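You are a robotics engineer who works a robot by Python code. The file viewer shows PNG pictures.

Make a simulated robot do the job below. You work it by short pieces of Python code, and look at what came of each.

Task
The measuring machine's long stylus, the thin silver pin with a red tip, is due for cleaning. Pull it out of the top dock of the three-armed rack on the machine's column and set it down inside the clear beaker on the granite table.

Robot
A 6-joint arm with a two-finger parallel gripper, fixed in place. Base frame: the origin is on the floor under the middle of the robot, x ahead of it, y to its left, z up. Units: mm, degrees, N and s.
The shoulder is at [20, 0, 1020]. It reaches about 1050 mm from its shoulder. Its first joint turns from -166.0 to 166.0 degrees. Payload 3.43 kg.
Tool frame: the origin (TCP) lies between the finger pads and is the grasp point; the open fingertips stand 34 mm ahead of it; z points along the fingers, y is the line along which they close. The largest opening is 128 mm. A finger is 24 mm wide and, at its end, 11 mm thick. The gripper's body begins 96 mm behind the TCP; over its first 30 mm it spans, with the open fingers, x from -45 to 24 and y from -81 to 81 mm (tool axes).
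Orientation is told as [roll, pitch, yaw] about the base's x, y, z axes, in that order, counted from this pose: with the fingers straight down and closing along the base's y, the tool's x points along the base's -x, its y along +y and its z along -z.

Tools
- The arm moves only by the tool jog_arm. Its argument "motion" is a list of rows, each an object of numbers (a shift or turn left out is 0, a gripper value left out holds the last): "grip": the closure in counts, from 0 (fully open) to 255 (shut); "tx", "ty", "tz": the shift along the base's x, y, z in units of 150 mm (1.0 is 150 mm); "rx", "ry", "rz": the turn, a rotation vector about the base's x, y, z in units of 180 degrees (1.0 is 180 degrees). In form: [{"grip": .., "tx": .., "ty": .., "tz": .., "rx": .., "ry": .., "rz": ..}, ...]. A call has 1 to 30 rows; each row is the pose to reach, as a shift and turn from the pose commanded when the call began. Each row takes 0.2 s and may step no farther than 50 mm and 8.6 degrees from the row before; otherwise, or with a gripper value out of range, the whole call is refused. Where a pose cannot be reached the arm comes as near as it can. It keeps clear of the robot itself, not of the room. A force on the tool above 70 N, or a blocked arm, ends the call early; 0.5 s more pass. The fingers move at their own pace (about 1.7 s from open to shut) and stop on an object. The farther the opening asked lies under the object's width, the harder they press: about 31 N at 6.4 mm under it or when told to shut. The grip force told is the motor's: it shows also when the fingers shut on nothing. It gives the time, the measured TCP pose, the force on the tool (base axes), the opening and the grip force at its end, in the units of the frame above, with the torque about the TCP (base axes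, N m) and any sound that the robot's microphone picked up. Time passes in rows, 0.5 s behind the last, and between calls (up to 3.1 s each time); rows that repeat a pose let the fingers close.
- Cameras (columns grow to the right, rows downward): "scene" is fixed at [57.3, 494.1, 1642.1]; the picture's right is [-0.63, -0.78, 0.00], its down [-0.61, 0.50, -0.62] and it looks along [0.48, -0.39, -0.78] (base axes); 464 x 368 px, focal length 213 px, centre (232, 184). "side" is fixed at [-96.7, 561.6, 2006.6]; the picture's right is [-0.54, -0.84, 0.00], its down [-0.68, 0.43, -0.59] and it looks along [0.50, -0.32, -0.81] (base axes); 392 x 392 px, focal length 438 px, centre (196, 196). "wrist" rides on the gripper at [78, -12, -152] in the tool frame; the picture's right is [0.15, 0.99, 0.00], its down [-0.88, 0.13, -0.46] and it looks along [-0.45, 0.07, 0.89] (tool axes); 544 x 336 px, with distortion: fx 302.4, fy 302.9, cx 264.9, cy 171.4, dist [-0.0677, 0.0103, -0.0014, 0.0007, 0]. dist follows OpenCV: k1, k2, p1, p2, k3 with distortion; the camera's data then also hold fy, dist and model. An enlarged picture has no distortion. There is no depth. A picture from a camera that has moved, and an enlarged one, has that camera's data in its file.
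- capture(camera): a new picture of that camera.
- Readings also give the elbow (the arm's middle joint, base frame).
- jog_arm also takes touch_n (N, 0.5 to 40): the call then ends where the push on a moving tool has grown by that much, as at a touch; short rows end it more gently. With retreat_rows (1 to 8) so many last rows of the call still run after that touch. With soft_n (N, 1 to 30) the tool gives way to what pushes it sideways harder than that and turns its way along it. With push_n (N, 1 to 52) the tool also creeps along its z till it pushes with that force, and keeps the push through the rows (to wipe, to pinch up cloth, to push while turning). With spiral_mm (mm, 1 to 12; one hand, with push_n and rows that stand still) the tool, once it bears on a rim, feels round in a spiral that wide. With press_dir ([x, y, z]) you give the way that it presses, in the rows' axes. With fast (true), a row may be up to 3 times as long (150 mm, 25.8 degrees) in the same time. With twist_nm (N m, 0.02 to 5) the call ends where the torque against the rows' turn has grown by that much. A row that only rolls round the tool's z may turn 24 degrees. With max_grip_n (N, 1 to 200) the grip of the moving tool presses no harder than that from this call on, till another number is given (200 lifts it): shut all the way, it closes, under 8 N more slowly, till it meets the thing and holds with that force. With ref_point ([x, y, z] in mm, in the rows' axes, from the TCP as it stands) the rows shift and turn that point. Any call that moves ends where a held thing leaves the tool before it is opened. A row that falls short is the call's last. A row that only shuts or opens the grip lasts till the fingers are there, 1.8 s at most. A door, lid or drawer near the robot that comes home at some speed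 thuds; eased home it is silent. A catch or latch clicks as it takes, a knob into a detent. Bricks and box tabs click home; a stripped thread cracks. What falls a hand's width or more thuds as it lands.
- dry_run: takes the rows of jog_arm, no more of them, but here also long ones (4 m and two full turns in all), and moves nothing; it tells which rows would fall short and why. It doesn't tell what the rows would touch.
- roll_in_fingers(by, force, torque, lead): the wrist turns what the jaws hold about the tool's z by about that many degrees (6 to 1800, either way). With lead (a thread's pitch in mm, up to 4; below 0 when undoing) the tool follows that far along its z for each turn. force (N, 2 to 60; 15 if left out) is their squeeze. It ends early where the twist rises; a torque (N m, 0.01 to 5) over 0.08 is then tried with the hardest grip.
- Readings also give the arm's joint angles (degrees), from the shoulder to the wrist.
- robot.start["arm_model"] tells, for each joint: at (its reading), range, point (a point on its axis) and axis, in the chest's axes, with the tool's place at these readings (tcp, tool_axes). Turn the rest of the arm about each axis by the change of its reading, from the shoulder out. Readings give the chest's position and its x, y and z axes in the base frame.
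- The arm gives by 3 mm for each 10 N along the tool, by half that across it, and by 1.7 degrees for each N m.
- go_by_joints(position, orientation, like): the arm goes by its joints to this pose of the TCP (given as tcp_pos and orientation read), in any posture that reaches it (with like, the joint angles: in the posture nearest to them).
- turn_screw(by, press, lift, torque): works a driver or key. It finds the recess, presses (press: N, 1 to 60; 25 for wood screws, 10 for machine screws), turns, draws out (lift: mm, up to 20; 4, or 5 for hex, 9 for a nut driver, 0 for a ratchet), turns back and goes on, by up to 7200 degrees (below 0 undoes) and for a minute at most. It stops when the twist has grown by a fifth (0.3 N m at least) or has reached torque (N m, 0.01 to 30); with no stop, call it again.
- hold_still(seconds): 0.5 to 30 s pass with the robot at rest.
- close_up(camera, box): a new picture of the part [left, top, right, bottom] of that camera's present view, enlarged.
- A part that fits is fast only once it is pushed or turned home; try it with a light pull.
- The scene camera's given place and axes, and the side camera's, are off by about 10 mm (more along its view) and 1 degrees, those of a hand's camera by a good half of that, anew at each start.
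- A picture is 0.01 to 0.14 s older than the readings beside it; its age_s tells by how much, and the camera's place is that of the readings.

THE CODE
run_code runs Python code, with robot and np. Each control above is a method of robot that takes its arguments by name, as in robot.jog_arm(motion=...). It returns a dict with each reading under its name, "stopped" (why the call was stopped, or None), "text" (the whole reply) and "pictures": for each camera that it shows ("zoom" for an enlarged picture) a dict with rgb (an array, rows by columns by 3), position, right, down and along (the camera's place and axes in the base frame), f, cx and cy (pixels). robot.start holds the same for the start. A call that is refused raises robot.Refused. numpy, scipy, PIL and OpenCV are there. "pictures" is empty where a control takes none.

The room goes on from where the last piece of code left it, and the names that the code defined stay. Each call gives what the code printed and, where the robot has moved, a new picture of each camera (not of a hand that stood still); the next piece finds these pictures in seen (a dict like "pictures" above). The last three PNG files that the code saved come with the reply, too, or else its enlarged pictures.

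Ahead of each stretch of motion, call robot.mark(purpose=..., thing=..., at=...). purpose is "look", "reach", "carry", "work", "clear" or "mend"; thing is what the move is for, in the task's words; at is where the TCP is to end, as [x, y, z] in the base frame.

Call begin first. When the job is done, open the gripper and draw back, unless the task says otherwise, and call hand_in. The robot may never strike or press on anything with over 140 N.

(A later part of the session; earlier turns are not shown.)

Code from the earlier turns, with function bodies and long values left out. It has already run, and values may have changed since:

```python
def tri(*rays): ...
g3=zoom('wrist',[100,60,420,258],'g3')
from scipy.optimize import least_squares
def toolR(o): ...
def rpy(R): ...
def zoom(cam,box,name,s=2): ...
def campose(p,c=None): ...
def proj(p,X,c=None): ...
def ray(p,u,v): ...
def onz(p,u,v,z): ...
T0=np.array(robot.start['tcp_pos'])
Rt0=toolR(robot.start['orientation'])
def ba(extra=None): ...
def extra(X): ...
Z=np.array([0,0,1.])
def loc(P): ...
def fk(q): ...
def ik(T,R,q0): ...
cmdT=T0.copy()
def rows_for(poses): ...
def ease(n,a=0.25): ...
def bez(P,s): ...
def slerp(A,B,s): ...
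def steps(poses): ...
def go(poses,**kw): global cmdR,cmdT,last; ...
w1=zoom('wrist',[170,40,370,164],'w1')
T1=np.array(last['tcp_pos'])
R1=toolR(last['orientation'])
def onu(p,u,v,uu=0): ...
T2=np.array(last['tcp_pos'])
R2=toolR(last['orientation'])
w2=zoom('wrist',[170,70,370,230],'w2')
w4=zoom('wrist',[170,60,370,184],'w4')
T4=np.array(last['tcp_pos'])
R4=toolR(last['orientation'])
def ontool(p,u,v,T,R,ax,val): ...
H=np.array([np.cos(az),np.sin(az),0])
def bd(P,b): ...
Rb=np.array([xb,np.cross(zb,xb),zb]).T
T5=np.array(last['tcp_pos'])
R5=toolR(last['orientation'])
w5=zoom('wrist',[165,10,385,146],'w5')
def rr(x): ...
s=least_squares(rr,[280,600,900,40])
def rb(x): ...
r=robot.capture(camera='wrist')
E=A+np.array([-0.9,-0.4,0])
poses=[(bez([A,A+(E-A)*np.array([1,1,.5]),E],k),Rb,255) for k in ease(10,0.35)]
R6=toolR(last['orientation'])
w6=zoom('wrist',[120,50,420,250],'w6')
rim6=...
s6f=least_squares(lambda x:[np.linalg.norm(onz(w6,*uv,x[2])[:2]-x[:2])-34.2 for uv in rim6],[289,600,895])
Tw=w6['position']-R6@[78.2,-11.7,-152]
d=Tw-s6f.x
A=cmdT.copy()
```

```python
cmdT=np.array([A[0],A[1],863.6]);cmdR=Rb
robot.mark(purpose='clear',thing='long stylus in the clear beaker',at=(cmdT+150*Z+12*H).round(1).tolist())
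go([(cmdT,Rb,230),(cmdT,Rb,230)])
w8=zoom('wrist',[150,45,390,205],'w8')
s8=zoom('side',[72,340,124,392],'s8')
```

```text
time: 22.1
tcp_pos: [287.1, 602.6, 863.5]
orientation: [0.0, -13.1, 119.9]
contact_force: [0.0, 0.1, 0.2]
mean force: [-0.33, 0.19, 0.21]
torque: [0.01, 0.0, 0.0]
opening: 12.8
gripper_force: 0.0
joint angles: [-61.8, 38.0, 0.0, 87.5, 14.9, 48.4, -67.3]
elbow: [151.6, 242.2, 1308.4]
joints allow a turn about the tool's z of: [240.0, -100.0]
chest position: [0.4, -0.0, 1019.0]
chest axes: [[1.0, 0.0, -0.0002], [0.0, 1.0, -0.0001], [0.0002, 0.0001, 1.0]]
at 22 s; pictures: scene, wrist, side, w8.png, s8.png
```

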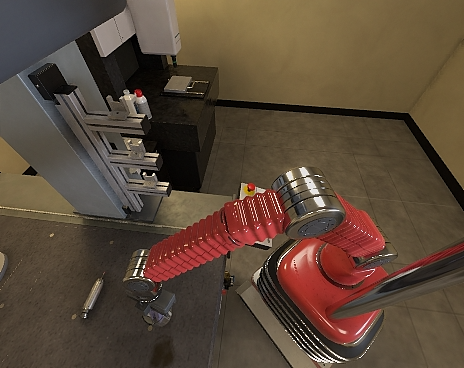

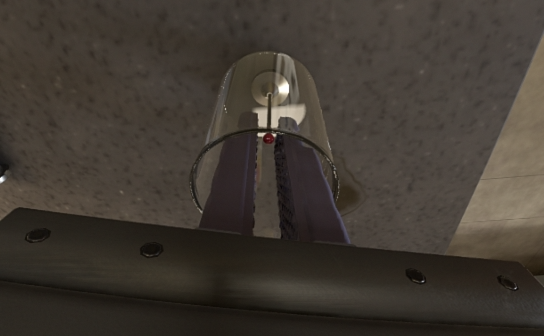

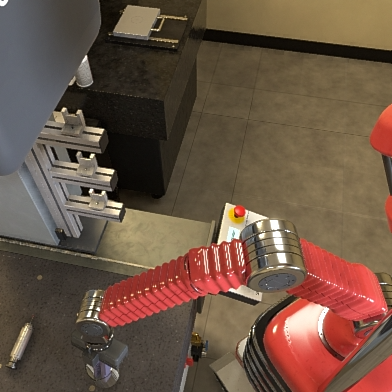

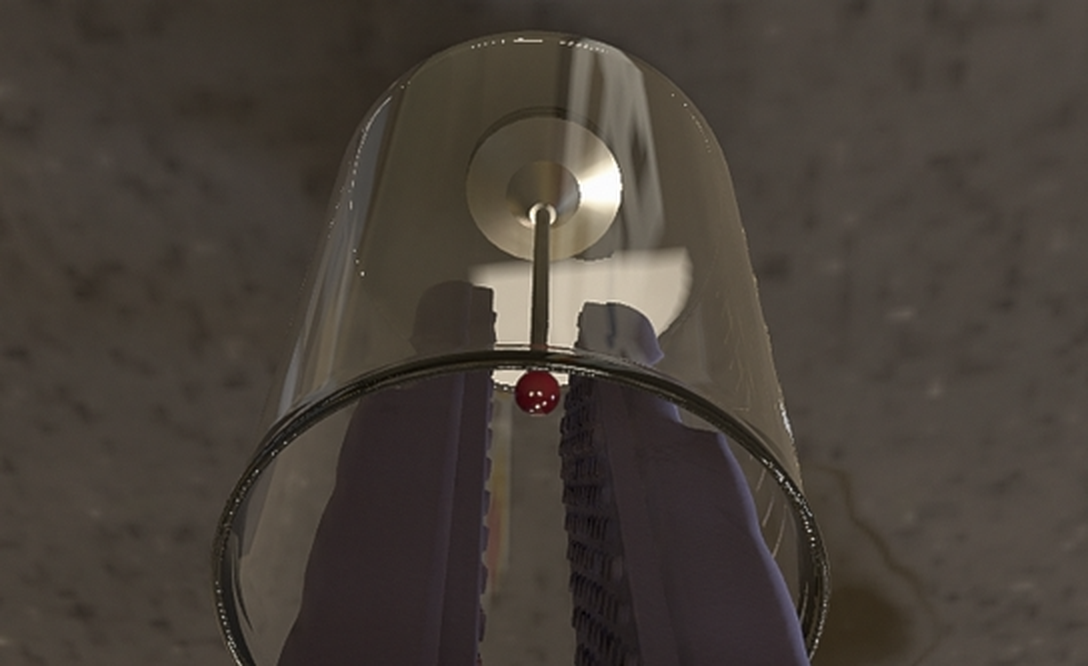

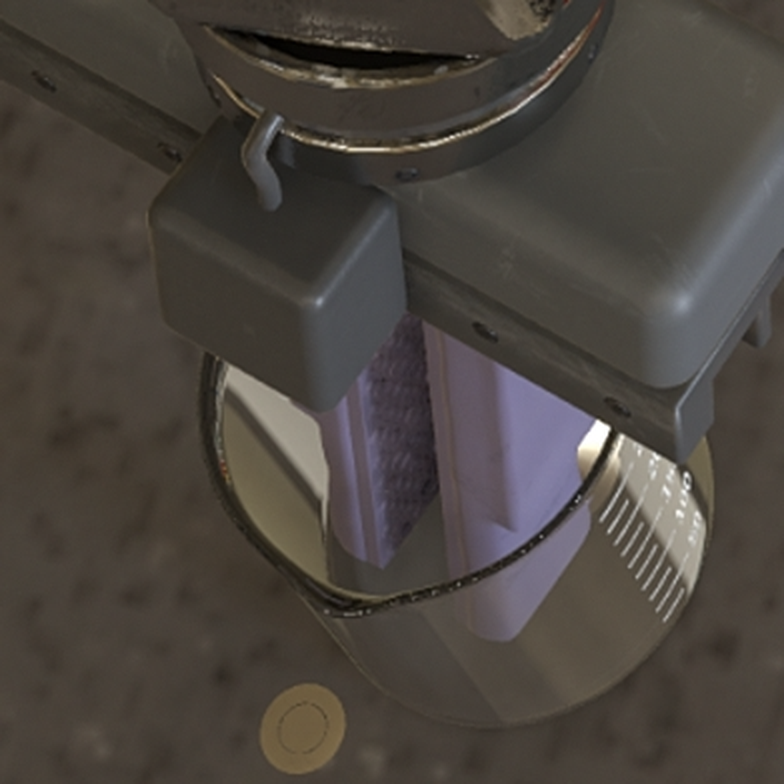

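```python
A=cmdT.copy();E=A+170*Z+24*H
robot.mark(purpose='clear',thing='long stylus in the clear beaker',at=E.round(1).tolist())
poses=[(A+(E-A)*k,Rb,230 if k*170<95 else 0) for k in ease(15,0.35)]
go(poses)
w9=zoom('wrist',[180,0,370,118],'w9')
s9=zoom('side',[70,330,132,392],'s9')
c9=zoom('scene',[0,60,300,368],'c9')
```

```text
time: 25.5
tcp_pos: [299.8, 582.2, 1033.7]
orientation: [-0.1, -12.8, 119.8]
contact_force: [-0.9, -0.1, 0.0]
torque: [0.0, -0.01, 0.02]
opening: 127.7
gripper_force: 0.0
joint angles: [-60.1, 27.4, 0.0, 79.1, 11.9, 67.3, -63.7]
elbow: [129.3, 190.5, 1355.0]
joints allow a turn about the tool's z of: [230.0, -100.0]
chest position: [0.4, -0.0, 1019.0]
chest axes: [[1.0, 0.0, -0.0002], [0.0, 1.0, -0.0001], [0.0002, 0.0001, 1.0]]
at 25 s; pictures: scene, wrist, side, w9.png, s9.png, c9.png
```

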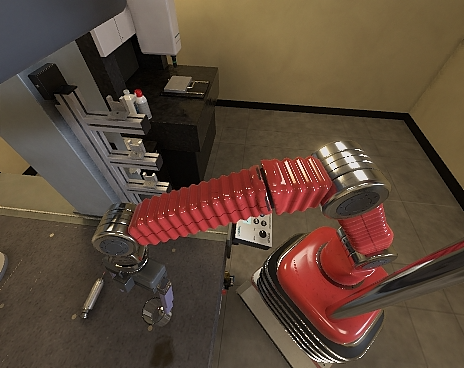

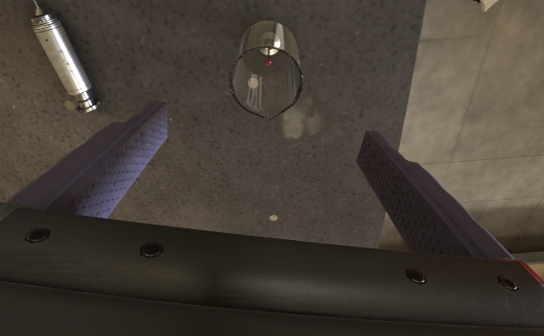

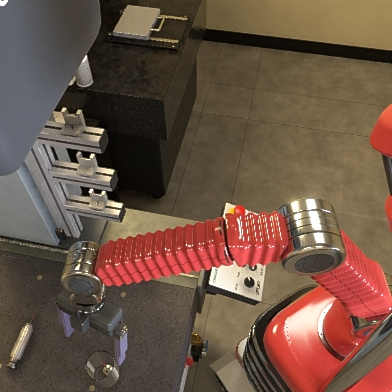

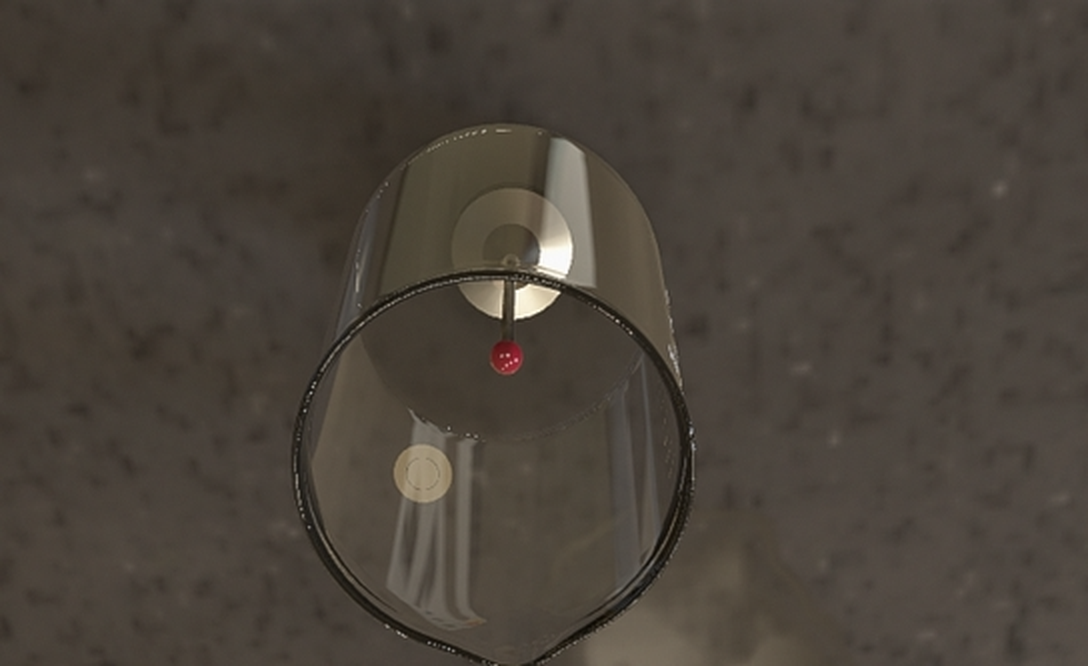

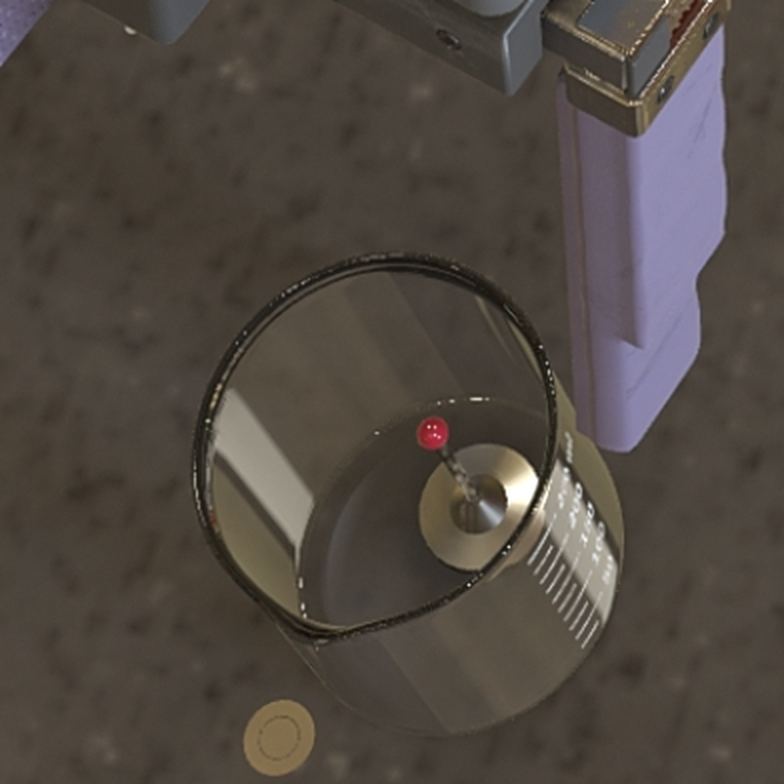

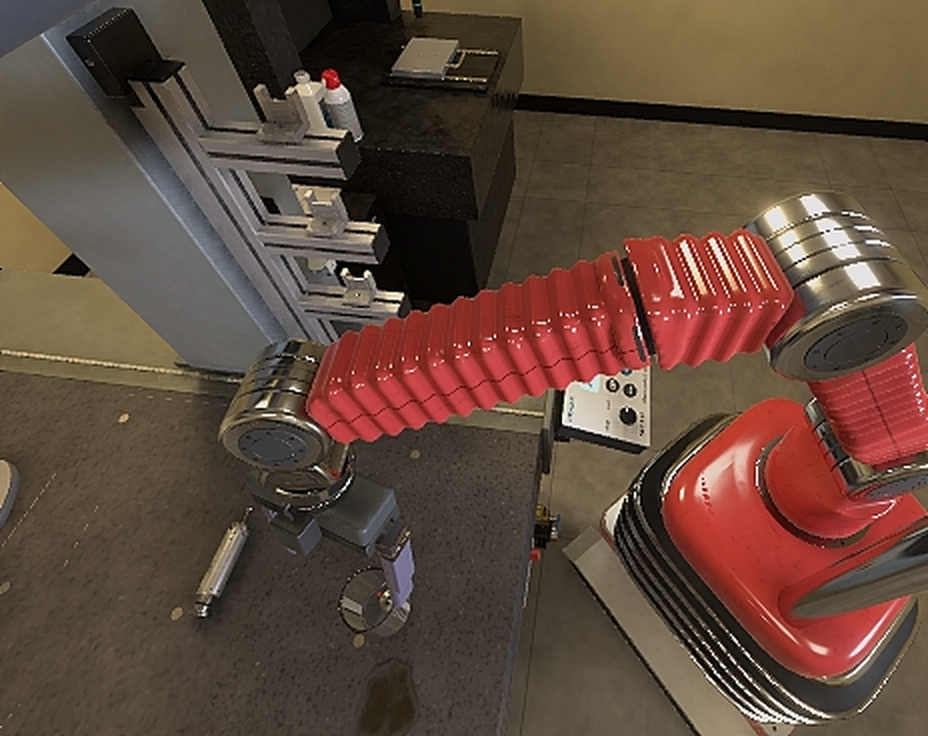

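Request:
hand_in()

```text
Handed in.
```

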